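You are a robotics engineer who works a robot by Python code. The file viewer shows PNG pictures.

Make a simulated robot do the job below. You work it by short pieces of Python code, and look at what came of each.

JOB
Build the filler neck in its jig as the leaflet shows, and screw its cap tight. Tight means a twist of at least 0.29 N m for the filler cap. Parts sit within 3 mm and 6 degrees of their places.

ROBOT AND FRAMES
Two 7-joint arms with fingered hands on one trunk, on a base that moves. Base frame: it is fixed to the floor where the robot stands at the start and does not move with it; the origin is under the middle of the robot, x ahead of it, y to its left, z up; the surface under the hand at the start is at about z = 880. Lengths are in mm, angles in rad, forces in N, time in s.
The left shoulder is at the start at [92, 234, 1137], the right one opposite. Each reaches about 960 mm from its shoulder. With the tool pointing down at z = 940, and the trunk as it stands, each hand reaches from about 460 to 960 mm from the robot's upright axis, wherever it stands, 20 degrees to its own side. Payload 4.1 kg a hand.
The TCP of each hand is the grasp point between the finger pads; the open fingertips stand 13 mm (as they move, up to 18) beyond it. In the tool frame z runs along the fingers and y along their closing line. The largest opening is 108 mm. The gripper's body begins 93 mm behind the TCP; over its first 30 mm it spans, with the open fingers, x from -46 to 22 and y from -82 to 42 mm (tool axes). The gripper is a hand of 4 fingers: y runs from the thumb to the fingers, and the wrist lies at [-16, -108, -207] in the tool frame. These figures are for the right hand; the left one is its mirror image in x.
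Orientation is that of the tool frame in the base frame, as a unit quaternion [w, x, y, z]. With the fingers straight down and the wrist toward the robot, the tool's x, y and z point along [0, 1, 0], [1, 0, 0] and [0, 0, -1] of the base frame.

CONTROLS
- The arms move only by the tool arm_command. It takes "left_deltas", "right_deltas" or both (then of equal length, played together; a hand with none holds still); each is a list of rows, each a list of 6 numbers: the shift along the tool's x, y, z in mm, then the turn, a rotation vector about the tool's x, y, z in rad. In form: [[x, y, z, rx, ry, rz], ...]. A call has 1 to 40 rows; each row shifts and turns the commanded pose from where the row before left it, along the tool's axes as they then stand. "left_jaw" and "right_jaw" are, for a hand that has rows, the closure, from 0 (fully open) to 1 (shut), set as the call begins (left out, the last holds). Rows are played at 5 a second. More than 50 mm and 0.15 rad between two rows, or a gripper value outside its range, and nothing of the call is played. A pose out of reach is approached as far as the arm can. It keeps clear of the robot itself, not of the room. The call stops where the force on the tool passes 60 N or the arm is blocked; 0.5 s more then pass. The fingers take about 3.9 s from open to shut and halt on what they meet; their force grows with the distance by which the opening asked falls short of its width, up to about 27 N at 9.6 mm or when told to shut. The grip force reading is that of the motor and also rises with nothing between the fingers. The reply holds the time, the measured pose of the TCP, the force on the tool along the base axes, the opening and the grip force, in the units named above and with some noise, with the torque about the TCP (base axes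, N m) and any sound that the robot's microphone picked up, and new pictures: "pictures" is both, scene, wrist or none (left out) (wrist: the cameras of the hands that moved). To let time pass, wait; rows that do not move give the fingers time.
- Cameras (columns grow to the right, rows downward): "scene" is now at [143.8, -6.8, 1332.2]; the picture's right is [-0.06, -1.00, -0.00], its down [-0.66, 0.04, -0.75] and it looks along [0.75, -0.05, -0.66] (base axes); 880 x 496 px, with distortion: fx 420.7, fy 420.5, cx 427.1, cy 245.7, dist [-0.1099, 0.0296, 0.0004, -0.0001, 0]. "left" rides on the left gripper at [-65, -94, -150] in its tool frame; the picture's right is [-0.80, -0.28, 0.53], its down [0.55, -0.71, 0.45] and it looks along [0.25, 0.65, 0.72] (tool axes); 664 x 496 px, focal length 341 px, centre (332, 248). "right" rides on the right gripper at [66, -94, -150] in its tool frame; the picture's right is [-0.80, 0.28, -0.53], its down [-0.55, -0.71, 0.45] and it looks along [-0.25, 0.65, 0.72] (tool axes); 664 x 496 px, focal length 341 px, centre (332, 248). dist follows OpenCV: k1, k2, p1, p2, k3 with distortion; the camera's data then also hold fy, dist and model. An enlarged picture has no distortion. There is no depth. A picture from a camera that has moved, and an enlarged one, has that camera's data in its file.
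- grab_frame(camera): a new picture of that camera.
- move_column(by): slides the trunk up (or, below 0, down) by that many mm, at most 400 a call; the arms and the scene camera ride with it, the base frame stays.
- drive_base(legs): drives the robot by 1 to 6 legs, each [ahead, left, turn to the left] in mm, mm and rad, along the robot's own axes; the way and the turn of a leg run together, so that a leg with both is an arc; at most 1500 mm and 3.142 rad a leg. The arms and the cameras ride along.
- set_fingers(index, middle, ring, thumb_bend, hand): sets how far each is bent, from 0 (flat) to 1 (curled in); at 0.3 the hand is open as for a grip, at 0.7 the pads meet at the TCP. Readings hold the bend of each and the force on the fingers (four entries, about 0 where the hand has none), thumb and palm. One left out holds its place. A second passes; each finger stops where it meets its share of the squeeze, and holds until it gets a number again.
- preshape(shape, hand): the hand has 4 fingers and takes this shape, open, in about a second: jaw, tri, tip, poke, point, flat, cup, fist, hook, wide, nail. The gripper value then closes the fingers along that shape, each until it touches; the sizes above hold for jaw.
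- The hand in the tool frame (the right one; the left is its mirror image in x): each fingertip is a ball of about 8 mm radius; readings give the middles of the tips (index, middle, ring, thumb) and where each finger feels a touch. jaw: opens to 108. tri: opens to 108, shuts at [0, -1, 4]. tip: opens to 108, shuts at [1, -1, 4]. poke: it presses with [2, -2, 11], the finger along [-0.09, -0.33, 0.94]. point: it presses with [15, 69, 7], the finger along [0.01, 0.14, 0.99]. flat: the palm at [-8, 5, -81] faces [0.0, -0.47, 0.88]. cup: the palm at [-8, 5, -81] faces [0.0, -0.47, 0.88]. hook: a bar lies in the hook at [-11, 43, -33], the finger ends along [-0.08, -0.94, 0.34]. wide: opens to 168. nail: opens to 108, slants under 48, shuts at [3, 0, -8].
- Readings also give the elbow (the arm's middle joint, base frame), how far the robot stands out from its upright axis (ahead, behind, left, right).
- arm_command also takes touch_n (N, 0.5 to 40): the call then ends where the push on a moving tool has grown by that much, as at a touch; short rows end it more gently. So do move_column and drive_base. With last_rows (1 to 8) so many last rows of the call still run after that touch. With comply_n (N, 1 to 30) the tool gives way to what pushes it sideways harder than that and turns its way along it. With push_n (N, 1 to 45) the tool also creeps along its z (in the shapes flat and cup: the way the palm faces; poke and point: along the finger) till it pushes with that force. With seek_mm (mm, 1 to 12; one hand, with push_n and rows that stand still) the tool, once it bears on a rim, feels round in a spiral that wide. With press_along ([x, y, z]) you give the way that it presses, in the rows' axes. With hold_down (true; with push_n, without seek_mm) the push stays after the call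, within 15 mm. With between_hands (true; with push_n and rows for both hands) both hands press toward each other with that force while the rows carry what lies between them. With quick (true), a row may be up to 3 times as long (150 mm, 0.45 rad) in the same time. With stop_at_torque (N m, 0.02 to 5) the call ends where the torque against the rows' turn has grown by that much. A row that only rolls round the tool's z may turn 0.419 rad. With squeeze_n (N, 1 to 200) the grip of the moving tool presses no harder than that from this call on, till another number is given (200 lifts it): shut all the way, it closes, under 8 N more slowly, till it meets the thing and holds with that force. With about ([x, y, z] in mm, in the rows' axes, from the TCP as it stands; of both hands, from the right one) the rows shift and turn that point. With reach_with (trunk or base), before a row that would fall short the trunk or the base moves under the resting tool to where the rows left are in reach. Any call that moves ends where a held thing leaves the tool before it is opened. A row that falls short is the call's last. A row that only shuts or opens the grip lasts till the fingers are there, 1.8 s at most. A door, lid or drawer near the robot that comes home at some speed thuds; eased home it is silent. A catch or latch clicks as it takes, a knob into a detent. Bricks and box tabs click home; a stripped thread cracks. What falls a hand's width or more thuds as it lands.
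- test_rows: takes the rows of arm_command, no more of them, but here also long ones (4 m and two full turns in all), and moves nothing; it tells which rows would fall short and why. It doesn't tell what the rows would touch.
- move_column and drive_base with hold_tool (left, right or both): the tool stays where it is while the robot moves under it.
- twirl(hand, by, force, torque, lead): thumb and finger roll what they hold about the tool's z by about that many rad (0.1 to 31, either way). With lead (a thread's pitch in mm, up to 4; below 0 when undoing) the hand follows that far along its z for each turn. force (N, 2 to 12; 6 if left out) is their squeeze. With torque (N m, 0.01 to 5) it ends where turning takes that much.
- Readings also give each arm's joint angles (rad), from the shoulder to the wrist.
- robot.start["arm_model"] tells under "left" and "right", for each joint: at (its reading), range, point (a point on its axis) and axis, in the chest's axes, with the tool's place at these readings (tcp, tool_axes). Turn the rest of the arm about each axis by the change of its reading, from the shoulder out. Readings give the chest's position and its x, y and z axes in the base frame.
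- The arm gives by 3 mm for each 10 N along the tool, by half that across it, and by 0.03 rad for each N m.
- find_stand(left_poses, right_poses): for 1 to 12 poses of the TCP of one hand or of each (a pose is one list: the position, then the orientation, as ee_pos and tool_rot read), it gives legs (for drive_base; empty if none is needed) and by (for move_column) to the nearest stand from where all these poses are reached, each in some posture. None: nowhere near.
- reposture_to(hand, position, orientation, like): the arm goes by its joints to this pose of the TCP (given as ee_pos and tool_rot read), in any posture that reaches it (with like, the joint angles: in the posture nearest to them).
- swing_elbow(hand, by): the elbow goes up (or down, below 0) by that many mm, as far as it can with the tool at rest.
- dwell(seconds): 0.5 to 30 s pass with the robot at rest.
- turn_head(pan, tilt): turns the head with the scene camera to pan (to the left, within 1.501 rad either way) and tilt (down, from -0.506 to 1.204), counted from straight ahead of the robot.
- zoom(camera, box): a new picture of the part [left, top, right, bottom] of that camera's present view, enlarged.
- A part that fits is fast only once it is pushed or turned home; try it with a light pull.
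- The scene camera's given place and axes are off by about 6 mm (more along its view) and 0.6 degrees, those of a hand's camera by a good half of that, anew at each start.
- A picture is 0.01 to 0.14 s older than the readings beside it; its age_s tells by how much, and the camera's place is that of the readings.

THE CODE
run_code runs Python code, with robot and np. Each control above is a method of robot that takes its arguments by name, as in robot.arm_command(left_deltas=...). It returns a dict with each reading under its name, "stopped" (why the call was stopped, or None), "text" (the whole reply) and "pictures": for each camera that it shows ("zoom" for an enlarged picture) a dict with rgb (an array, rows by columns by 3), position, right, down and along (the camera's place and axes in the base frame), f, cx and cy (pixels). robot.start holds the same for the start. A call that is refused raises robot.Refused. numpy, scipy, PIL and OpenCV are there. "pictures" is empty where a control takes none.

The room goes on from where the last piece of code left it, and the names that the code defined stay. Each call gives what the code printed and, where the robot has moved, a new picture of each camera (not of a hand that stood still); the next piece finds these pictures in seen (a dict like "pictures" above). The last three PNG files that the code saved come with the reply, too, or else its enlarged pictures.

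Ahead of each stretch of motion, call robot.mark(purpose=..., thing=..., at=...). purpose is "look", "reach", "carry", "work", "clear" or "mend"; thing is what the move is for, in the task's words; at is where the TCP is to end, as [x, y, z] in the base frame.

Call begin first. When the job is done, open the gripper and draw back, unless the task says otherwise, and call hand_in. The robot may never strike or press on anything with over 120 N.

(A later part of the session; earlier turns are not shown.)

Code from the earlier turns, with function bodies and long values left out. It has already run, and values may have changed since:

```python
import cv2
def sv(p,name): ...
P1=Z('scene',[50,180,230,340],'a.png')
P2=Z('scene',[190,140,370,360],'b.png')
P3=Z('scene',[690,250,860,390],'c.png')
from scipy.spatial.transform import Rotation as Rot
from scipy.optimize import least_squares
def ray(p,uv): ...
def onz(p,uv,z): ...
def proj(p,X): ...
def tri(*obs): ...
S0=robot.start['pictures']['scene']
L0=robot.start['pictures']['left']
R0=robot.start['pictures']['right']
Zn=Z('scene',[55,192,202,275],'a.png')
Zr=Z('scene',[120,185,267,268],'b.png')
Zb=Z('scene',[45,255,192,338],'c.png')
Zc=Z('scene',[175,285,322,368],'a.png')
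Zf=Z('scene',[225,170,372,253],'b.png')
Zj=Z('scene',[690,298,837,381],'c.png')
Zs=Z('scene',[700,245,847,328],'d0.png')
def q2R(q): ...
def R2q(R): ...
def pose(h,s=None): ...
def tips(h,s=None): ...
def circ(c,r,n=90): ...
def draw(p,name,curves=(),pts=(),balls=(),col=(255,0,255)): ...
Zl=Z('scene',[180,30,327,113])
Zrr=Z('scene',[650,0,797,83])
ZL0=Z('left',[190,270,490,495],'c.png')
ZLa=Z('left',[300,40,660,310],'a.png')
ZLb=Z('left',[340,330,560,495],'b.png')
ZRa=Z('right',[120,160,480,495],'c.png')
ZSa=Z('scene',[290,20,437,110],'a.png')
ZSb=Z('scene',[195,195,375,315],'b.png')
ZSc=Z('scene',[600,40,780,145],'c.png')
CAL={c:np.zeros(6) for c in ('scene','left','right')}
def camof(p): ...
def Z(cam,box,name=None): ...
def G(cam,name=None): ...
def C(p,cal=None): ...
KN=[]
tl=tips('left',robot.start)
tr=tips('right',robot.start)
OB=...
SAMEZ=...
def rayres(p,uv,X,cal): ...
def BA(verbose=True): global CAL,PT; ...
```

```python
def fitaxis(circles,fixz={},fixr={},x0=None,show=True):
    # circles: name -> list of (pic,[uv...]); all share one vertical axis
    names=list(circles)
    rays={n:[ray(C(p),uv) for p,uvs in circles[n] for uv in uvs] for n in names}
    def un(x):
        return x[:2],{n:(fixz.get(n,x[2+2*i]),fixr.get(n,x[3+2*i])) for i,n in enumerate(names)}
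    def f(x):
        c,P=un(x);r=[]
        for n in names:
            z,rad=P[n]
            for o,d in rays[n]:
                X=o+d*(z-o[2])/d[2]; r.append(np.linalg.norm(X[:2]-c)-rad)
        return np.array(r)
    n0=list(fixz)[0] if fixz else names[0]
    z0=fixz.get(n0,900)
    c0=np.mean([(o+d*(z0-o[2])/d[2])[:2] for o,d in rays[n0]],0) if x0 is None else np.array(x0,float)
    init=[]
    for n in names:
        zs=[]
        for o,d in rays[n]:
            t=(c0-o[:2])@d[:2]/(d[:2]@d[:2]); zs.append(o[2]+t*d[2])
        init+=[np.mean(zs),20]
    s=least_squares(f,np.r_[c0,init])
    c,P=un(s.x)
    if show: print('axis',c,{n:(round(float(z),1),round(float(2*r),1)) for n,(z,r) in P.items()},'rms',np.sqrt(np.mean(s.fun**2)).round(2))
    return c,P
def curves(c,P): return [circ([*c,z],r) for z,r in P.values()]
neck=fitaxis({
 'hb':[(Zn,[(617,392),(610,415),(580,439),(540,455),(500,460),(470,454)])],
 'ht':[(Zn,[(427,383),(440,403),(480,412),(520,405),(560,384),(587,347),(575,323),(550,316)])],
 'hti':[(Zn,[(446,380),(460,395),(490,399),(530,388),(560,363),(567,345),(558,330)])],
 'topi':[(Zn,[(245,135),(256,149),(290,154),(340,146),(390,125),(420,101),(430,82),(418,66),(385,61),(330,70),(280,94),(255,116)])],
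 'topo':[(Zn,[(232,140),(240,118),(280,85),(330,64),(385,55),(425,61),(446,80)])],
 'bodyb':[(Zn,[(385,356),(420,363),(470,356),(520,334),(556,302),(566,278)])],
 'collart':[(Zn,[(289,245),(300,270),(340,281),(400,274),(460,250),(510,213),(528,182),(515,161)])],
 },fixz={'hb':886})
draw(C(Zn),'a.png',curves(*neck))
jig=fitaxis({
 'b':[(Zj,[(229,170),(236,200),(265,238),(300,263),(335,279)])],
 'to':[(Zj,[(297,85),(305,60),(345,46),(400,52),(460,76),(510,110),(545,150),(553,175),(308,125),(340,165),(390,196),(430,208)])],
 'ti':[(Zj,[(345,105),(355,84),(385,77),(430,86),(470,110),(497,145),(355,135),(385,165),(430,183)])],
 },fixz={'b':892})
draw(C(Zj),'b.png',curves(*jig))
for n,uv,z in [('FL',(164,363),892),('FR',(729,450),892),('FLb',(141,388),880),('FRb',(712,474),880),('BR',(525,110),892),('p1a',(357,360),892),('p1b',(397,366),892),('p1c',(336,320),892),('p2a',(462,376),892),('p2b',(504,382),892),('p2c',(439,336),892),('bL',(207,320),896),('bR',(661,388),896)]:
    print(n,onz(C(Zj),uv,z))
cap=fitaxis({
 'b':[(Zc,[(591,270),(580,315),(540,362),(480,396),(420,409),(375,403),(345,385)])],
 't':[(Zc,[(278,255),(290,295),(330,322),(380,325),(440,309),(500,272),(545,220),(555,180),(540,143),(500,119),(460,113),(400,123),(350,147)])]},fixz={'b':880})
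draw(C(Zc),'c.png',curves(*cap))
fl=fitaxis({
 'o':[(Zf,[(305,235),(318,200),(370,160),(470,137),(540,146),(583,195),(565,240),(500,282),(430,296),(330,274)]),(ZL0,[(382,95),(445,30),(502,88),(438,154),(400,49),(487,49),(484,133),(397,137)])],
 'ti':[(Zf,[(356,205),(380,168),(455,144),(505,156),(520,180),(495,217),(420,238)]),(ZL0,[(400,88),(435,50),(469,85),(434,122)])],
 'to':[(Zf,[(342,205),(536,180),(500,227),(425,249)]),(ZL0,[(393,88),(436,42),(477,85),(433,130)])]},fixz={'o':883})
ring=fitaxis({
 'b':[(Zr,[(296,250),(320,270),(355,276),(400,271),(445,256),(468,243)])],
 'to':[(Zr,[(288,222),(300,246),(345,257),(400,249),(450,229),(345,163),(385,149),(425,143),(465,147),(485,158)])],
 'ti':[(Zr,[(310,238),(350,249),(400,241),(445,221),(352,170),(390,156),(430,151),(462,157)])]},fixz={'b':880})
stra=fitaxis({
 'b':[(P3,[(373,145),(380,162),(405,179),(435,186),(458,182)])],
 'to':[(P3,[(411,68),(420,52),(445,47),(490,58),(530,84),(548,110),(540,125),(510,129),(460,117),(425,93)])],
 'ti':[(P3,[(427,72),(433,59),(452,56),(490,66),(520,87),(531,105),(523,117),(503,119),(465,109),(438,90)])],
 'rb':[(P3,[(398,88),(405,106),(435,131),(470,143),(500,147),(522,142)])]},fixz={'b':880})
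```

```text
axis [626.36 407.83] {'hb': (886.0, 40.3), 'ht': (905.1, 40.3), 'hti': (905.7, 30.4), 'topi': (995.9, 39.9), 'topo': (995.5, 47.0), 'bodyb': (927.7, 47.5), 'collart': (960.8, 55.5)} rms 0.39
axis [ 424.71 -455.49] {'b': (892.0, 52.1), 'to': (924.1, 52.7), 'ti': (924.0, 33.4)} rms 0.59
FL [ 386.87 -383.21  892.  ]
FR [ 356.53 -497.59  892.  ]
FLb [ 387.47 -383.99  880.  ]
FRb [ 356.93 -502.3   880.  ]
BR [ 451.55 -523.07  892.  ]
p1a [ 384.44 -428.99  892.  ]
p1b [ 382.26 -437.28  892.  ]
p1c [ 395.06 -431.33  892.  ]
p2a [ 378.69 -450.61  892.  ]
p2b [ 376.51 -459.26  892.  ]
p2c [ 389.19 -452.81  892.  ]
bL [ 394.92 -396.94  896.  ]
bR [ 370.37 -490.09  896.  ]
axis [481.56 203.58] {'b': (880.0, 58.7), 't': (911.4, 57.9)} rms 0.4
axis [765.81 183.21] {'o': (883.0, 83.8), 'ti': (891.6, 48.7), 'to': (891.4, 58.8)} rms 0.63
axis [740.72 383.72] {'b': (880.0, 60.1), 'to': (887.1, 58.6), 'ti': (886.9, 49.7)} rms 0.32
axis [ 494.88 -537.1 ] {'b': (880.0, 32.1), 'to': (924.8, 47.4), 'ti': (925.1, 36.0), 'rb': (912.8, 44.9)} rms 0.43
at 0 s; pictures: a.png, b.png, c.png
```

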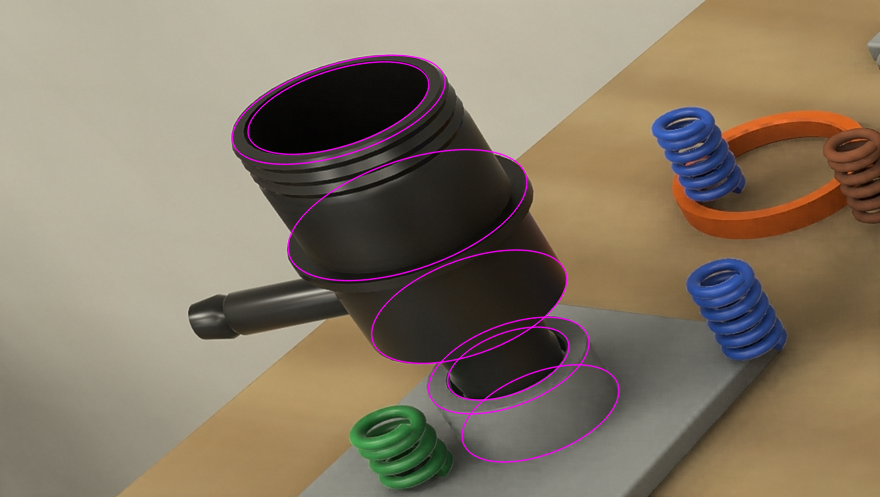

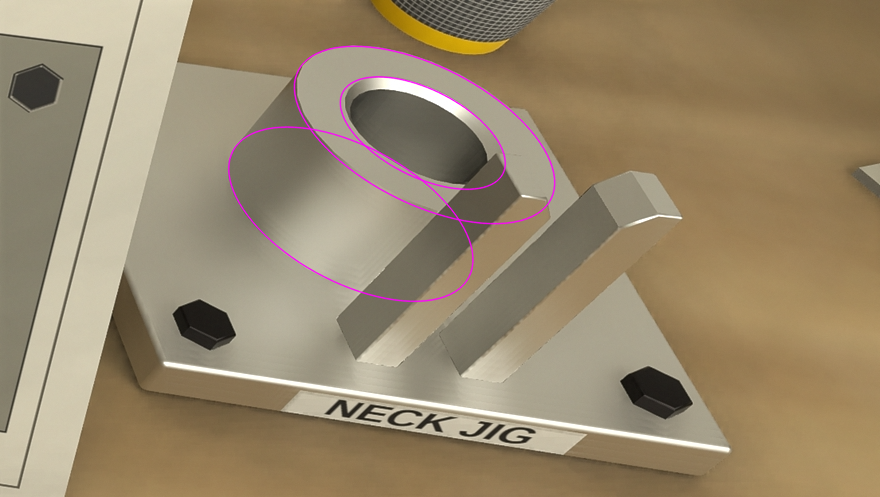

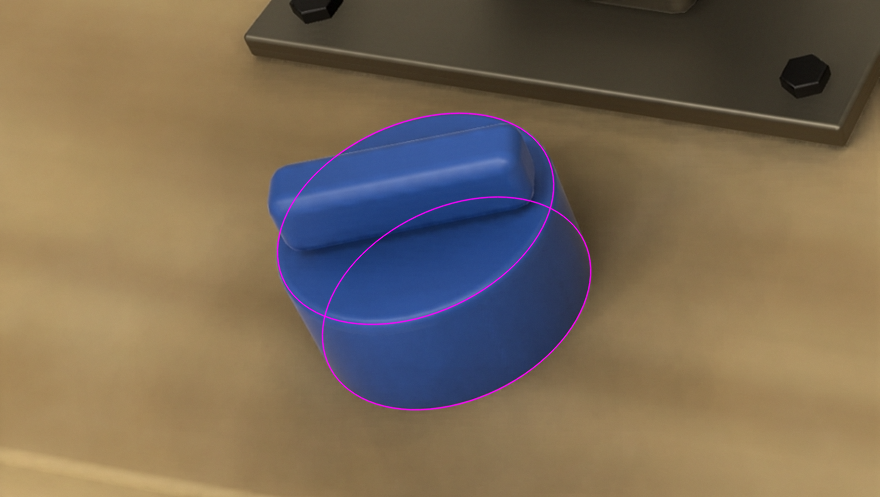

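```python
o,d1=ray(C(Zn),(228,315));o,d2=ray(C(Zn),(325,298))
n=np.cross(d1,d2);c=neck[0]
zs=o[2]-(n[:2]@(c-o[:2]))/n[2];print('spout z',zs)
tp=onz(C(Zn),(197,321),zs);print(tp,np.linalg.norm(tp[:2]-c),np.degrees(np.arctan2(*(tp[:2]-c)[::-1])))
bh=fitaxis({'b':[(Zb,[(417,285),(408,305),(380,324),(345,333),(320,332),(304,322)])]},fixz={'b':886})
ds=np.array([ray(C(Zb),uv)[1] for uv in [(263,262),(335,208),(395,255),(325,309),(285,224),(378,222),(372,293),(279,294)]])
a=np.linalg.lstsq(ds,np.ones(len(ds)),rcond=None)[0];ca=1/np.linalg.norm(a);a*=ca
t=(bh[0]-o[:2])@a[:2]/(a[:2]@a[:2]);print('ball',o+t*a,2*t*np.sqrt(1-ca**2))
sp1=fitaxis({'b':[(Zr,[(300,226),(310,236),(325,238),(345,231)])],'t':[(Zr,[(266,160),(278,146),(305,139),(325,143),(332,155),(300,176),(275,174)])]},fixz={'b':881},fixr={'b':9.5,'t':9.5})
sp2=fitaxis({'b':[(Zr,[(476,250),(490,259),(510,258),(528,249)])],'t':[(Zr,[(445,183),(458,167),(485,160),(503,166),(509,178),(480,199),(455,197)])]},fixz={'b':881},fixr={'b':9.5,'t':9.5})
sp3=fitaxis({'b':[(Zr,[(340,393),(352,403),(372,402),(392,392)])],'t':[(Zr,[(302,325),(315,306),(345,297),(364,303),(372,315),(340,340),(312,339)])]},fixz={'b':887},fixr={'b':9.5,'t':9.5})
print('pin',onz(C(Zr),(598,268),882))
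print('green',onz(C(Zb),(476,112),886))
print('leaf1 TR',onz(C(ZSc),(751,421),1145),'BR',onz(C(P3),(176,486),883),'BL',onz(C(P2),(606,456),883))
print('table',onz(C(P1),(50,459),880),onz(C(S0),(879,467),880))
for uv in [(277,204),(513,160),(277,170),(508,125)]: print(onz(C(Zc),uv,929))
for uv in [(297,251),(531,205)]: print(onz(C(Zc),uv,912))
```

```text
spout z 938.2407208756183
[611.93 466.84 938.24] 60.74332425889869 103.74601925336195
axis [539.37 429.98] {'b': (886.0, 25.9)} rms 0.55
ball [539.2  430.14 901.65] 25.95932732446482
axis [739.28 403.92] {'b': (881.0, 19.0), 't': (905.3, 19.0)} rms 0.67
axis [724.3  345.33] {'b': (881.0, 19.0), 't': (905.0, 19.0)} rms 0.69
axis [653.53 357.58] {'b': (887.0, 19.0), 't': (910.6, 19.0)} rms 0.69
pin [707.32 311.89 882.  ]
green [607.57 434.19 886.  ]
leaf1 TR [ 500.29 -377.72 1145.  ] BR [ 355.55 -343.49  883.  ] BL [458.82  66.76 883.  ]
table [511.3  539.75 880.  ] [ 253.5  -501.21  880.  ]
[472.15 225.15 929.  ]
[480.72 177.84 929.  ]
[481.5  227.95 929.  ]
[490.73 181.2  929.  ]
[472.71 226.7  912.  ]
[481.84 178.72 912.  ]
at 0 s; pictures: none, as the robot has not moved
```

```python
r=robot.grab_frame(camera='scene');print(r.keys());print(r['text'])
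AM=robot.start['arm_model']
def fk(h,q,full=False):
    m=AM[h];R=np.eye(3);t=np.zeros(3);pts=[];ax=[]
    for i in range(7):
        p=np.array(m['point'][i]);a=np.array(m['axis'][i]);a=a/np.linalg.norm(a)
        pts.append(R@p+t);ax.append(R@a)
        Ri=cv2.Rodrigues(a*(q[i]-m['at'][i]))[0]
        t=R@(p-Ri@p)+t;R=R@Ri
    P=R@np.array(m['tcp'])+t;T=R@np.array(m['tool_axes']).T
    return (P,T,np.array(pts),np.array(ax)) if full else (P,T)
def Rdown(psi):
    c,s=np.cos(np.radians(psi)),np.sin(np.radians(psi))
    return np.array([[-s,c,0],[c,s,0],[0,0,-1.]]).T
def ik(h,P,T,q0,it=60):
    lo,hi=np.array(AM[h]['range']).T;q=np.array(q0,float);mid=(lo+hi)/2;hw=(hi-lo)/2
    for k in range(it):
        p,R,pts,ax=fk(h,q,True)
        e=np.r_[(P-p)/300,Rot.from_matrix(T@R.T).as_rotvec()]
        J=np.r_[np.cross(ax,p-pts).T/300,ax.T]
        Jp=J.T@np.linalg.inv(J@J.T+1e-3*np.eye(6))
        g=-((q-mid)/hw)**7*0.3 if k<it-10 else np.zeros(7)
        dq=Jp@e+(np.eye(7)-Jp@J)@g
        q=np.clip(q+np.clip(dq,-.2,.2),lo+.03,hi-.03)
    p,R,pts,ax=fk(h,q,True)
    return q,np.linalg.norm(P-p),np.linalg.norm(Rot.from_matrix(T@R.T).as_rotvec()),pts
TH=np.radians(-14.85);U=np.array([np.cos(TH),np.sin(TH),0]);V=np.array([-np.sin(TH),np.cos(TH),0])
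def uv(X): X=np.array(X,float);return np.array([X@U,X@V,X[2]])
def xyz(u,v,z): return u*U+v*V+[0,0,z]
def Rz(d): return Rot.from_euler('z',d,degrees=True).as_matrix()
def scan(h,X,stand,psis,q0=None):
    cp=xyz(stand[0],stand[1],stand[3]);Rc=Rz(stand[2]);q=np.array(AM[h]['at']) if q0 is None else q0
    lo,hi=np.array(AM[h]['range']).T
    for psi in psis:
        q,ep,er,pts=ik(h,Rc.T@(np.array(X)-cp),Rc.T@Rdown(psi),q)
        print('  psi',psi,q,'err',round(ep,1),round(er,2),'margin',np.minimum(q-lo,hi-q).min().round(2),'elbow',uv(Rc@pts[3]+cp).round())
stand=(0,-200,-15,1118)
print('neck');scan('left',[626,408,985],stand,[0,-30,-60,-90,-120])
print('jig');scan('left',[425,-455,990],stand,[-60,-30,0,30,60]);scan('left',[425,-455,990],stand,[-60,-90,-120,-150,-180])
```

```text
dict_keys(['stopped', 'text', 'taken', 'pictures'])
taken
neck
  psi 0 [-0.03  1.43  0.38  1.55  1.31 -1.28  0.17] err 0.0 0.0 margin 0.72 elbow [  92.  421. 1077.]
  psi -30 [ 0.13  1.53  0.21  1.28  1.76 -1.32 -0.53] err 0.0 0.0 margin 0.69 elbow [ 116.  421. 1115.]
  psi -60 [ 0.71  1.54 -0.36  0.85  2.01 -1.63 -1.21] err 0.0 0.0 margin 0.38 elbow [ 192.  405. 1149.]
  psi -90 [ 1.11  1.4  -0.37  0.45  1.68 -1.98 -1.63] err 38.0 0.22 margin 0.03 elbow [ 264.  374. 1176.]
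  psi -120 [ 1.11  1.4  -0.37  0.45  1.68 -1.98 -1.63] err 38.0 0.74 margin 0.03 elbow [ 264.  374. 1176.]
jig
  psi -60 [ 1.56  0.57 -1.27  2.09  1.06 -1.24  1.15] err 0.0 0.0 margin 0.43 elbow [ 465.   99. 1169.]
  psi -30 [ 1.84  0.52 -1.53  2.09  1.1  -1.34  1.82] err 0.0 0.0 margin 0.42 elbow [ 453.   49. 1261.]
  psi 0 [ 2.08  0.38 -1.68  1.98  1.39 -1.42  2.3 ] err 0.0 0.0 margin 0.53 elbow [ 421.  -25. 1327.]
  psi 30 [ 2.3   0.2  -1.84  1.76  1.85 -1.4   2.58] err 0.0 0.0 margin 0.42 elbow [ 367. -108. 1371.]
  psi 60 [ 2.38  0.04 -1.97  1.45  2.28 -1.5   2.74] err 0.0 0.0 margin 0.26 elbow [ 337. -169. 1361.]
  psi -60 [ 1.56  0.57 -1.27  2.09  1.06 -1.24  1.15] err 0.0 0.0 margin 0.43 elbow [ 465.   99. 1169.]
  psi -90 [ 1.58  0.62 -1.26  1.99  1.41 -0.96  0.46] err 0.0 0.0 margin 0.52 elbow [ 460.  117. 1180.]
  psi -120 [ 1.47  0.51 -1.04  1.77  1.78 -1.18 -0.31] err 0.0 0.0 margin 0.74 elbow [ 467.   91. 1135.]
  psi -150 [ 1.52  0.39 -0.99  1.5   2.05 -1.46 -0.92] err 0.0 0.0 margin 0.55 elbow [ 472.   40. 1138.]
  psi -180 [ 1.68  0.27 -1.14  1.22  2.27 -1.71 -1.49] err 0.0 0.0 margin 0.3 elbow [ 465.  -22. 1183.]
at 0 s; pictures: none, as the robot has not moved
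```

```python
for stand in [(4,0,0,1118),(-40,-130,-15,1190),(-40,-200,-15,1190)]:
    print('STAND',stand)
    print('neck');scan('left',[626,408,982],stand,[-30,-45]);scan('left',[626,408,1080],stand,[-30,-45])
    print('jig');scan('left',[425,-455,970],stand,[-90,-45,-15,16,31]);scan('left',[425,-455,1080],stand,[-15,16,31])
    print('ball,flange,ring,cap')
    for X in ([539,430,902],[766,183,890],[741,384,888],[481,204,900]): scan('left',X,stand,[-10])
    print('mid');scan('left',xyz(360,0,1080),stand,[-15,-60])
    print('right');scan('right',[495,-537,920],stand,[-15,30,60]);scan('right',[425,-455,1020],stand,[-60,-15,30,75])
```

```text
neck
  psi -30 [ 0.73  1.4  -0.47  1.92  1.51 -1.16  0.14] err 0.0 0.0 margin 0.59 elbow [  67.  632. 1109.]
  psi -45 [ 0.78  1.39 -0.49  1.81  1.72 -1.2  -0.22] err 0.0 0.0 margin 0.7 elbow [  80.  631. 1113.]
  psi -30 [ 0.98  1.47 -0.53  1.85  1.66 -1.28  0.13] err 0.0 0.0 margin 0.66 elbow [  81.  629. 1163.]
  psi -45 [ 1.04  1.45 -0.59  1.74  1.85 -1.31 -0.21] err 0.0 0.0 margin 0.69 elbow [  92.  627. 1170.]
jig
  psi -90 [ 1.93 -0.21 -1.33  1.12  1.7  -0.82  0.16] err 0.0 0.0 margin 0.19 elbow [ 375.   91. 1200.]
  psi -45 [ 2.11 -0.23 -1.51  1.26  1.34 -0.96  1.34] err 0.0 0.0 margin 0.17 elbow [ 352.   63. 1241.]
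  psi -15 [ 2.24 -0.37 -1.53  1.07  1.47 -1.22  1.73] err 1.6 0.0 margin 0.03 elbow [ 314.    7. 1242.]
  psi 16 [ 2.34 -0.37 -1.51  0.61  1.67 -1.54  1.93] err 182.3 0.25 margin 0.03 elbow [ 296.   -5. 1264.]
  psi 31 [ 2.36 -0.37 -1.53  0.61  1.8  -1.67  2.16] err 178.1 0.26 margin 0.03 elbow [ 291.   -8. 1269.]
  psi -15 [ 2.38 -0.31 -1.4   0.96  1.6  -1.32  1.56] err 0.0 0.0 margin 0.09 elbow [ 292.    5. 1292.]
  psi 16 [ 2.61 -0.37 -1.49  0.06  1.86 -1.74  1.32] err 274.7 0.15 margin 0.03 elbow [ 237.  -36. 1312.]
  psi 31 [ 2.68 -0.37 -1.21  0.29  1.54 -1.8   1.89] err 252.2 0.39 margin 0.03 elbow [ 212.  -46. 1327.]
ball,flange,ring,cap
  psi -10 [ 0.15  1.34 -0.1   2.24  1.07 -1.2   0.59] err 0.0 0.0 margin 0.28 elbow [ -27.  623. 1033.]
  psi -10 [ 1.13  0.84 -1.04  1.64  0.89 -1.18  0.89] err 0.0 0.0 margin 0.82 elbow [ 279.  530. 1056.]
  psi -10 [ 0.9   1.13 -0.81  1.64  1.08 -1.07  0.52] err 0.0 0.0 margin 0.88 elbow [ 169.  600. 1058.]
  psi -10 [ 0.83  1.27 -1.    2.48  0.7  -1.44  1.38] err 68.4 0.16 margin 0.03 elbow [ 119.  619. 1074.]
mid
  psi -15 [ 2.22  0.62 -1.36  2.48  1.49 -1.39  2.18] err 13.9 0.03 margin 0.03 elbow [ 301.  337. 1402.]
  psi -60 [ 1.94  0.78 -1.25  2.48  1.35 -1.07  1.33] err 24.4 0.05 margin 0.03 elbow [ 315.  430. 1322.]
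right
  psi -15 [ 0.58  1.97 -0.87  1.88 -1.67  0.65 -2.48] err 0.0 0.0 margin 0.52 elbow [ 240. -555. 1257.]
  psi 30 [ 0.06  1.23  0.33  1.54 -1.57  1.41 -2.97] err 32.5 0.78 margin 0.03 elbow [ 265. -553. 1002.]
  psi 60 [ 0.37  1.11  0.25  1.23 -1.57  1.78 -2.97] err 56.1 1.35 margin 0.03 elbow [ 341. -507.  986.]
  psi -60 [ 0.96  1.86 -0.71  2.22 -1.82  1.69 -1.44] err 0.0 0.0 margin 0.29 elbow [ 269. -550. 1248.]
  psi -15 [ 1.07  2.17 -1.05  2.2  -1.59  0.91 -2.36] err 0.0 0.0 margin 0.32 elbow [ 167. -553. 1293.]
  psi 30 [ 2.84  2.37 -2.52  1.92 -1.42  1.33 -2.97] err 21.6 0.52 margin 0.03 elbow [ 203. -573. 1100.]
  psi 75 [ 0.5   1.01  0.41  1.51 -1.41  1.98 -2.97] err 81.2 1.12 margin 0.03 elbow [ 375. -476.  977.]
STAND (-40, -130, -15, 1190)
neck
  psi -30 [ 0.12  1.36  0.17  1.5   1.54 -1.23 -0.34] err 0.0 0.0 margin 0.78 elbow [  83.  484. 1120.]
  psi -45 [ 0.24  1.41  0.04  1.35  1.76 -1.3  -0.68] err 0.0 0.0 margin 0.71 elbow [ 104.  484. 1142.]
  psi -30 [ 0.22  1.53  0.14  1.47  1.68 -1.3  -0.3 ] err 0.0 0.0 margin 0.7 elbow [  90.  490. 1187.]
  psi -45 [ 0.4   1.55 -0.03  1.32  1.87 -1.39 -0.64] err 0.0 0.0 margin 0.62 elbow [ 111.  486. 1204.]
jig
  psi -90 [ 1.35  0.33 -1.17  1.69  1.2  -1.06  0.31] err 0.0 0.0 margin 0.73 elbow [ 425.  107. 1135.]
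  psi -45 [ 1.45  0.28 -1.36  1.79  0.81 -1.33  1.35] err 0.0 0.0 margin 0.68 elbow [ 428.   79. 1164.]
  psi -15 [ 1.75  0.21 -1.61  1.73  1.04 -1.42  2.  ] err 0.0 0.0 margin 0.59 elbow [ 419.   18. 1260.]
  psi 16 [ 1.97  0.05 -1.76  1.53  1.45 -1.48  2.41] err 0.0 0.0 margin 0.45 elbow [ 382.  -60. 1313.]
  psi 31 [ 2.05 -0.05 -1.83  1.38  1.7  -1.49  2.53] err 0.0 0.0 margin 0.35 elbow [ 357.  -98. 1324.]
  psi -15 [ 1.99  0.29 -1.58  1.74  1.29 -1.37  1.93] err 0.0 0.0 margin 0.64 elbow [ 394.   20. 1360.]
  psi 16 [ 2.2   0.12 -1.74  1.52  1.67 -1.46  2.28] err 0.0 0.0 margin 0.52 elbow [ 346.  -58. 1400.]
  psi 31 [ 2.25  0.03 -1.8   1.35  1.87 -1.52  2.39] err 0.0 0.0 margin 0.43 elbow [ 325.  -93. 1399.]
ball,flange,ring,cap
  psi -10 [-0.22  1.06  0.47  1.83  1.11 -1.25  0.03] err 0.0 0.0 margin 0.68 elbow [  -9.  450. 1015.]
  psi -10 [ 0.76  1.15 -0.8   1.46  0.99 -0.94  0.6 ] err 0.0 0.0 margin 1.05 elbow [ 244.  422. 1106.]
  psi -10 [ 0.5   1.07 -0.12  1.17  1.08 -1.11 -0.07] err 0.0 0.0 margin 0.9 elbow [ 197.  429. 1054.]
  psi -10 [-0.23  1.17  0.03  2.4   0.71 -1.25  0.8 ] err 0.0 0.0 margin 0.11 elbow [  -3.  463. 1042.]
mid
  psi -15 [ 1.67  1.32 -1.35  2.48  1.19 -1.55  2.  ] err 169.7 0.43 margin 0.03 elbow [ 272.  390. 1335.]
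  psi -60 [ 1.25  1.48 -0.95  2.48  1.3  -1.08  0.98] err 141.4 0.32 margin 0.03 elbow [ 215.  445. 1271.]
right
  psi -15 [ 1.29  1.19 -1.37  1.72 -2.08  0.96 -2.12] err 0.0 0.0 margin 0.78 elbow [ 302. -650. 1226.]
  psi 30 [ 0.89  1.09 -0.82  1.45 -1.57  0.97 -2.97] err 22.9 0.55 margin 0.03 elbow [ 277. -659. 1117.]
  psi 60 [ 0.88  0.8  -0.48  1.08 -1.57  1.44 -2.97] err 53.0 1.28 margin 0.03 elbow [ 323. -588. 1061.]
  psi -60 [ 1.88  1.   -1.79  1.93 -1.83  1.49 -1.05] err 0.0 0.0 margin 0.52 elbow [ 343. -549. 1371.]
  psi -15 [ 1.69  1.26 -1.59  2.05 -1.96  1.1  -1.83] err 0.0 0.0 margin 0.46 elbow [ 290. -635. 1331.]
  psi 30 [ 1.14  1.3  -1.02  1.87 -1.55  0.95 -2.97] err 5.4 0.13 margin 0.03 elbow [ 261. -682. 1218.]
  psi 75 [ 0.87  0.76 -0.31  1.47 -1.57  1.73 -2.97] err 44.9 1.08 margin 0.03 elbow [ 327. -579. 1055.]
STAND (-40, -200, -15, 1190)
neck
  psi -30 [ 0.31  1.35  0.11  1.18  1.57 -1.32 -0.58] err 0.0 0.0 margin 0.69 elbow [ 121.  408. 1127.]
  psi -45 [ 0.51  1.39 -0.12  0.96  1.78 -1.41 -0.95] err 0.0 0.0 margin 0.59 elbow [ 152.  404. 1157.]
  psi -30 [ 0.46  1.51 -0.03  1.14  1.7  -1.38 -0.55] err 0.0 0.0 margin 0.62 elbow [ 126.  413. 1196.]
  psi -45 [ 0.74  1.51 -0.32  0.91  1.87 -1.51 -0.91] err 0.0 0.0 margin 0.5 elbow [ 160.  403. 1220.]
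jig
  psi -90 [ 1.28  0.48 -1.13  1.85  1.22 -1.08  0.28] err 0.0 0.0 margin 0.67 elbow [ 417.  103. 1126.]
  psi -45 [ 1.39  0.45 -1.34  1.96  0.8  -1.34  1.33] err 0.0 0.0 margin 0.55 elbow [ 426.   79. 1158.]
  psi -15 [ 1.7   0.38 -1.63  1.93  0.98 -1.43  2.02] err 0.0 0.0 margin 0.57 elbow [ 428.   18. 1262.]
  psi 16 [ 1.92  0.23 -1.76  1.77  1.37 -1.49  2.48] err 0.0 0.0 margin 0.51 elbow [ 404.  -62. 1323.]
  psi 31 [ 2.04  0.14 -1.86  1.65  1.63 -1.45  2.62] err 0.0 0.0 margin 0.38 elbow [ 380. -106. 1350.]
  psi -15 [ 1.95  0.47 -1.59  1.94  1.24 -1.38  1.95] err 0.0 0.0 margin 0.58 elbow [ 401.   20. 1364.]
  psi 16 [ 2.17  0.3  -1.76  1.76  1.61 -1.44  2.35] err 0.0 0.0 margin 0.57 elbow [ 361.  -61. 1419.]
  psi 31 [ 2.26  0.21 -1.84  1.63  1.83 -1.46  2.47] err 0.0 0.0 margin 0.53 elbow [ 339. -102. 1431.]
ball,flange,ring,cap
  psi -10 [-0.14  1.1   0.5   1.58  1.19 -1.25 -0.18] err 0.0 0.0 margin 0.75 elbow [  16.  388. 1027.]
  psi -10 [ 0.74  1.14 -0.7   1.28  1.11 -0.92  0.36] err 0.0 0.0 margin 1.09 elbow [ 242.  352. 1104.]
  psi -10 [ 0.71  1.07 -0.14  0.73  1.17 -1.09 -0.41] err 0.0 0.0 margin 0.7 elbow [ 248.  344. 1092.]
  psi -10 [-0.28  1.08  0.24  2.26  0.85 -1.26  0.53] err 0.0 0.0 margin 0.25 elbow [ -23.  380. 1018.]
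mid
  psi -15 [ 1.    1.48 -0.65  2.48  1.23 -1.64  1.69] err 165.5 0.46 margin 0.03 elbow [ 197.  388. 1238.]
  psi -60 [ 0.61  1.43 -0.2   2.48  1.5  -1.27  0.68] err 103.0 0.26 margin 0.03 elbow [ 162.  402. 1180.]
right
  psi -15 [ 1.38  1.05 -1.43  1.73 -2.13  1.04 -1.96] err 0.0 0.0 margin 0.73 elbow [ 342. -677. 1230.]
  psi 30 [ 1.1   1.07 -1.13  1.52 -1.57  0.83 -2.97] err 14.3 0.34 margin 0.03 elbow [ 312. -707. 1159.]
  psi 60 [ 0.92  0.76 -0.59  1.18 -1.57  1.35 -2.97] err 46.7 1.13 margin 0.03 elbow [ 336. -641. 1062.]
  psi -60 [ 1.95  0.81 -1.83  1.85 -1.74  1.48 -0.96] err 0.0 0.0 margin 0.53 elbow [ 370. -549. 1385.]
  psi -15 [ 1.77  1.07 -1.62  2.02 -1.97  1.16 -1.67] err 0.0 0.0 margin 0.49 elbow [ 336. -646. 1345.]
  psi 30 [ 1.5   1.2  -1.42  1.89 -1.57  0.79 -2.88] err 0.0 0.0 margin 0.13 elbow [ 306. -707. 1281.]
  psi 75 [ 0.94  0.71 -0.44  1.51 -1.56  1.62 -2.97] err 39.9 0.96 margin 0.03 elbow [ 348. -625. 1064.]
at 0 s; pictures: none, as the robot has not moved
```

```python
robot.mark(purpose='look',thing='room to the right of the jig',at=[float(x) for x in pose('left')[0]])
st=robot.turn_head(pan=-1.1,tilt=0.72)
S1=st['pictures']['scene'];S1['cam']='scene'
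print(st['text'])
```

```text
t: 1.7
left_ee_pos: [630.0, 143.7, 1169.3]
left_tool_rot: [-0.001, 0.707, 0.707, 0.0]
left_contact_force: [0.2, 0.4, -0.6]
left_moment: [-0.01, 0.02, -0.01]
left_gripper_width: 107.6
left_grip_force: 0.1
left_shape: jaw
left_bend: [0.3, 0.3, 0.3, 0.3]
left_finger forces: [0.1, 0.0, 0.1, 0.0, 0.1, 0.0]
left_fingertips: [[-8.6, 61.8, 4.5], [10.5, 61.4, 3.9], [28.6, 61.9, 0.3], [7.0, -60.8, 1.2]]
left_joint angles: [1.468, 0.906, -0.709, 2.007, 1.227, -1.892, 1.234]
left_elbow: [421.4, 429.0, 1185.1]
right_ee_pos: [599.4, -363.3, 1206.2]
right_tool_rot: [-0.001, 0.707, 0.707, 0.0]
right_contact_force: [0.2, 0.2, -1.5]
right_moment: [-0.03, 0.0, 0.01]
right_gripper_width: 107.8
right_grip_force: 0.0
right_shape: jaw
right_bend: [0.3, 0.3, 0.3, 0.3]
right_finger forces: [0.0, 0.0, 0.0, 0.1, 0.0, 0.1]
right_fingertips: [[9.0, 60.7, 3.8], [-9.0, 62.1, 4.4], [-27.7, 61.7, -0.4], [-7.1, -60.1, 1.9]]
right_joint angles: [1.346, 1.379, -0.524, 1.564, -1.723, 1.707, -2.681]
right_elbow: [286.7, -550.5, 1216.6]
trunk travel left (down, up): [-625.0, 315.0]
robot x, y, heading: [-0.6, 0.5, 0.002]
stands out: [712.0, 289.0, 506.0, 631.0]
chest position: [4.3, -1.1, 1117.6]
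chest axes: [[1.0, 0.0, -0.0042], [0.0, 1.0, 0.0009], [0.0042, -0.0009, 1.0]]
head pan, tilt: [-1.1, 0.723]
at 2 s; pictures: scene
```

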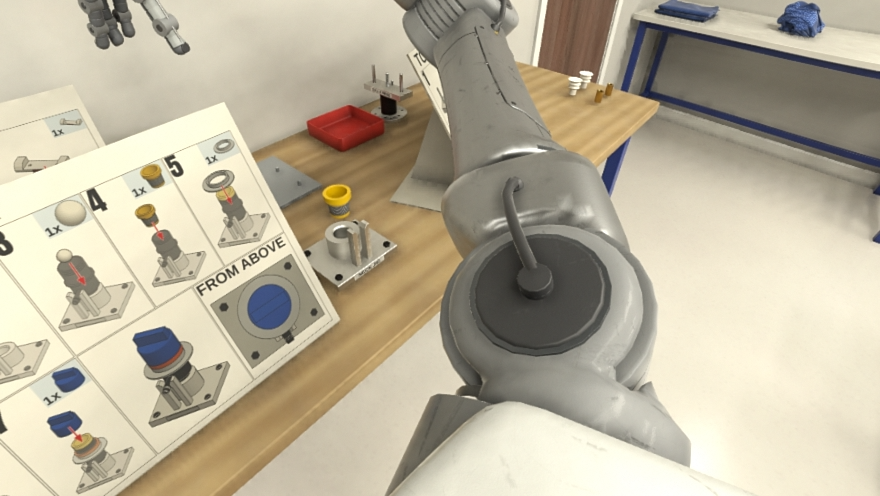

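```python
Zj1=Z('scene',[280,208,427,291],'a.png')
Zs1=Z('scene',[265,150,412,233],'b.png')
Zt1=Z('scene',[55,10,275,134],'c.png')
print('leaf3 top corner',uv(onz(C(S1),(407,55),1145)),'foot',uv(onz(C(S1),(391,201),882)))
```

```text
leaf3 top corner [ 533.61 -486.07 1145.  ] foot [ 572.14 -475.26  882.  ]
at 2 s; pictures: a.png, b.png, c.png
```

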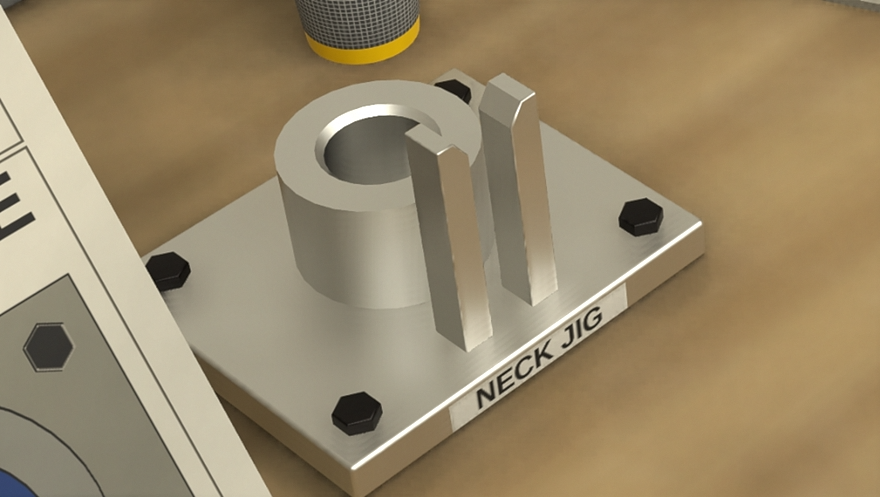

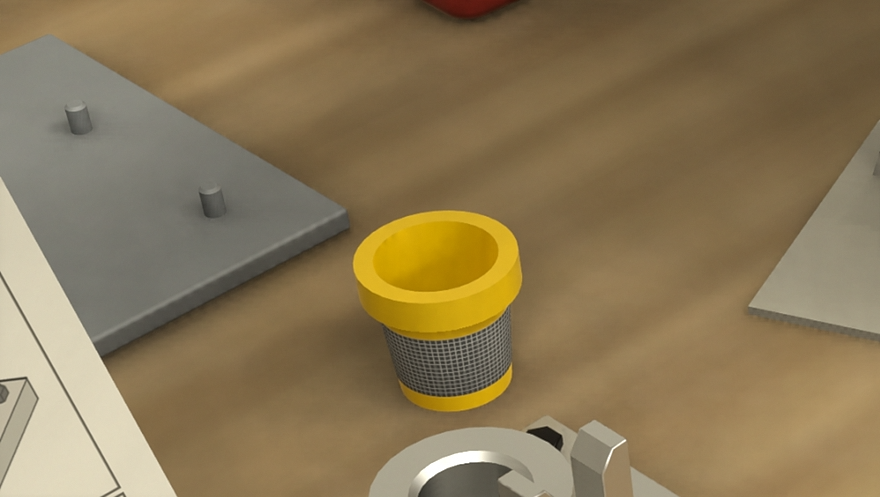

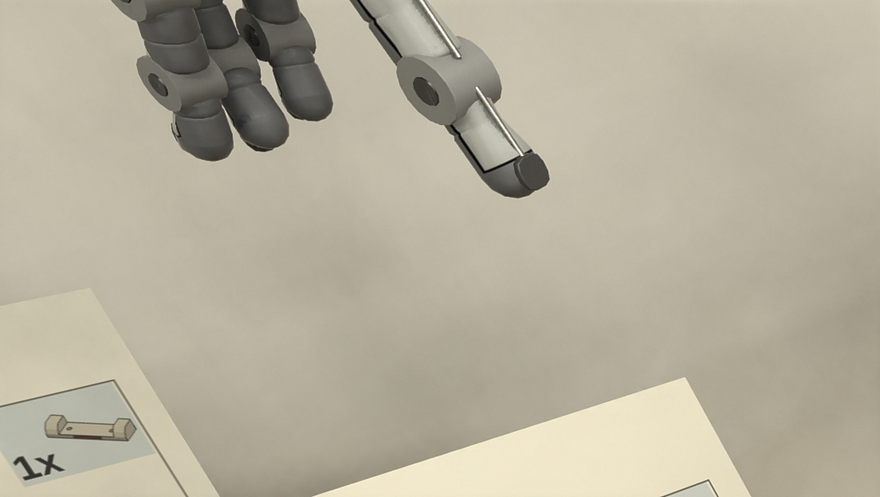

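```python
def L(x): return [float(v) for v in x]
def show(s=None,h='left'):
    s=s or st
    p,R=pose(h,s)
    print('stopped:',s.get('stopped'),'| t',s['t'],'| pos',p,'uv',uv(p),'psi',round(np.degrees(np.arctan2(R[1,1],R[0,1])),1),'z-axis',np.round(R[:,2],3).tolist())
    print('  F',s[h+'_contact_force'],'M',s[h+'_moment'],'w',s[h+'_gripper_width'],'gf',s[h+'_grip_force'],'ff',s[h+'_finger forces'],'bend',s[h+'_bend'])
    print('  tips',s[h+'_fingertips'],'q',s[h+'_joint angles'],'elbow uv',uv(s[h+'_elbow']))
    known=set(robot.start.keys())
    for k in s:
        if k not in known: print('  ',k,':',s[k])
def upd(r):
    global st
    st=r
    for c,p in r.get('pictures',{}).items(): p['cam']=c
    return r
D=xyz(-40,-170,0);th=np.radians(-15)
leg=(Rz(7.5)@D)[:2]/np.sinc(th/2/np.pi)
end=D+Rz(-15)@(pose('left')[0])+[0,0,75]
robot.mark(purpose='reach',thing='filler neck',at=L(end))
upd(robot.move_column(by=75));show()
upd(robot.drive_base(legs=[[float(leg[0]),float(leg[1]),float(th)]]));show();show(h='right')
print(st['robot x, y, heading'],st['chest position'])
upd(robot.turn_head(pan=0.35,tilt=0.72))
S2=st['pictures']['scene']
```

```text
stopped: None | t 3.2 | pos [ 630.2  143.3 1243.6] uv [ 572.43  300.03 1243.6 ] psi 0.0 z-axis [-0.001, 0.001, -1.0]
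  F [-0.6, -0.2, 0.1] M [0.01, 0.02, 0.01] w 107.6 gf 0.1 ff [0.1, 0.0, 0.0, 0.0, 0.0, 0.0] bend [0.3, 0.3, 0.3, 0.3]
  tips [[-8.6, 61.8, 4.5], [10.5, 61.4, 3.9], [28.6, 61.9, 0.3], [7.0, -60.8, 1.2]] q [1.464, 0.906, -0.709, 2.011, 1.225, -1.892, 1.236] elbow uv [ 297.66  523.16 1262.3 ]
stopped: None | t 5.1 | pos [ 560.6 -178.6 1246. ] uv [ 587.65  -28.96 1246.  ] psi -15.0 z-axis [0.0, 0.003, -1.0]
  F [-0.3, -0.4, -0.6] M [-0.01, -0.02, -0.01] w 107.6 gf 0.1 ff [0.1, 0.0, 0.1, 0.0, 0.0, 0.0] bend [0.3, 0.3, 0.3, 0.3]
  tips [[-8.6, 61.8, 4.5], [10.5, 61.4, 3.9], [28.6, 61.9, 0.3], [7.0, -60.8, 1.2]] q [1.468, 0.908, -0.707, 2.012, 1.227, -1.894, 1.236] elbow uv [ 378.11  259.16 1261.7 ]
stopped: None | t 5.1 | pos [ 400.5 -659.  1280.4] uv [ 556.02 -534.35 1280.4 ] psi -14.9 z-axis [-0.001, 0.004, -1.0]
  F [0.3, 0.3, 0.1] M [0.03, -0.02, -0.04] w 107.8 gf 0.0 ff [0.0, 0.1, 0.0, 0.0, 0.1, 0.0] bend [0.3, 0.3, 0.3, 0.3]
  tips [[9.0, 60.7, 3.8], [-9.0, 62.1, 4.4], [-27.7, 61.7, -0.4], [-7.1, -60.1, 1.9]] q [1.344, 1.381, -0.524, 1.566, -1.721, 1.705, -2.679] elbow uv [ 243.2  -723.33 1290.7 ]
[-81.6, -155.2, -0.258] [-80.2, -156.7, 1193.4]
at 7 s; pictures: scene, right, left
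```

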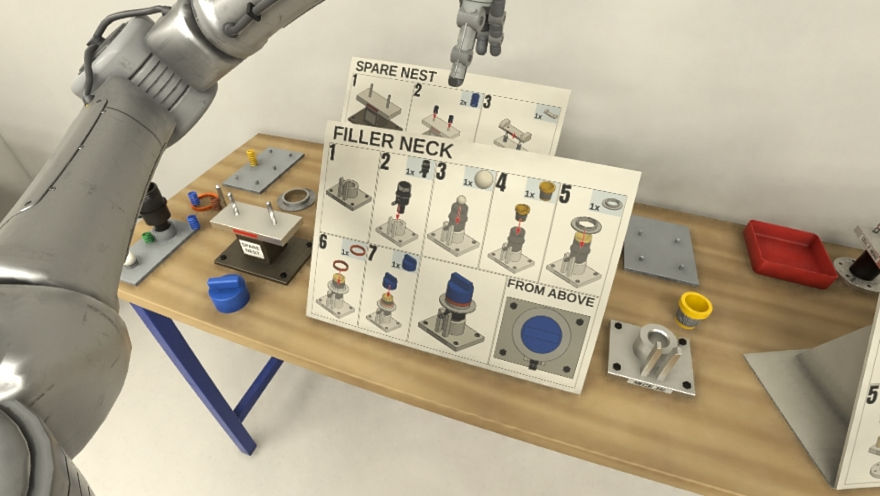

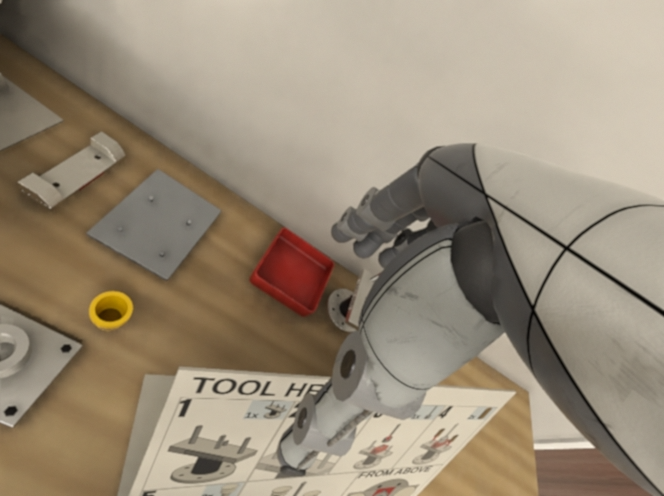

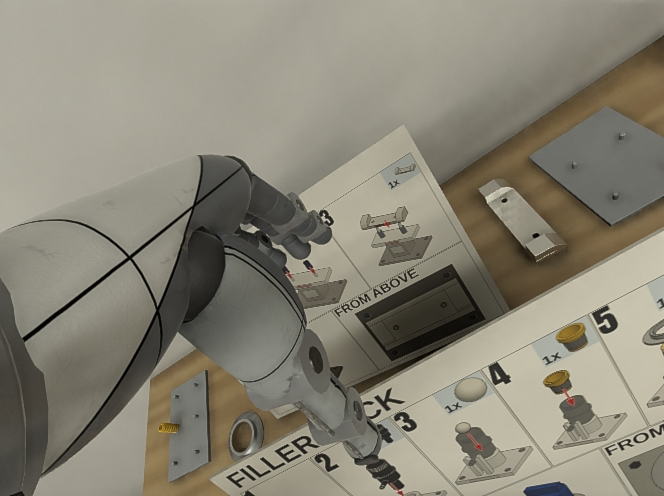

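```python
for c in seen: seen[c]['cam']=c
R2=seen['right'];L2=seen['left'];S2=seen['scene']
Zj2=Z('scene',[575,315,722,398],'a.png')
Zr2=Z('scene',[120,170,267,253],'b.png')
ZR2=Z('right',[0,230,260,430],'c.png')
st2=st
```

```text
at 7 s; pictures: a.png, b.png, c.png
```

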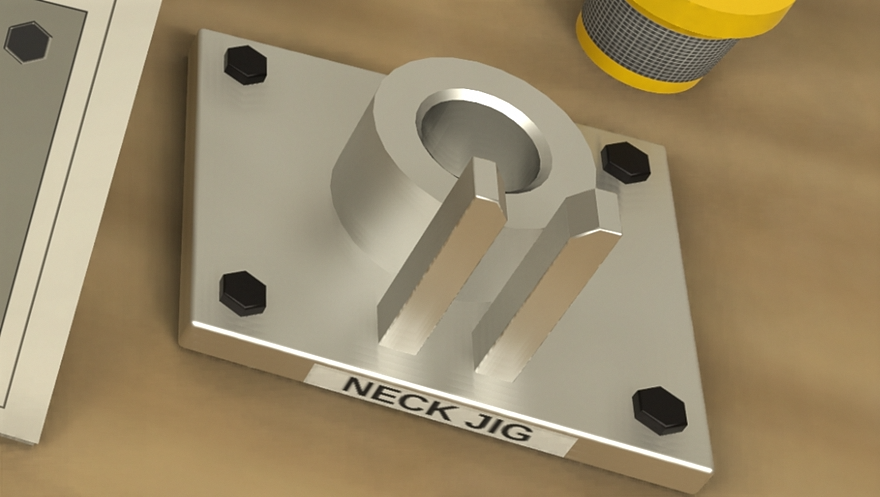

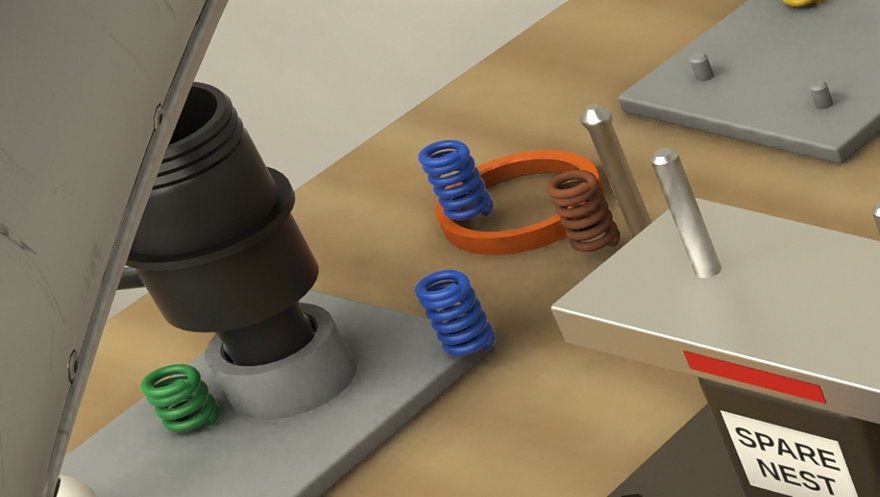

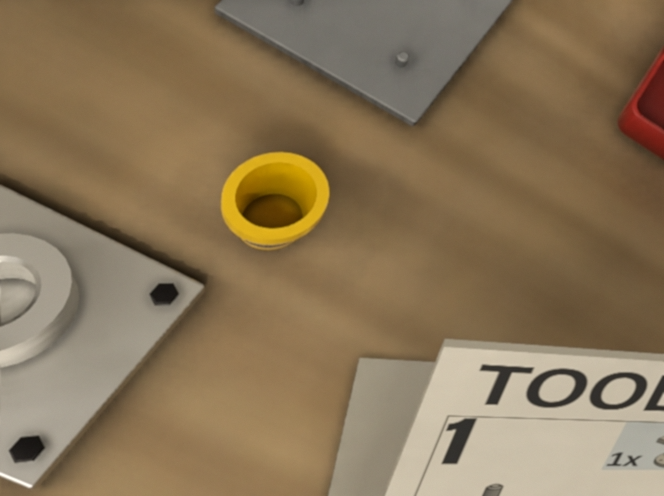

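```python
Zs2=Z('scene',[570,210,790,334],'a.png')
Zn2=Z('scene',[170,180,400,315],'b.png')
Zt2=Z('scene',[320,10,650,196],'c.png')
```

```text
at 7 s; pictures: a.png, b.png, c.png
```

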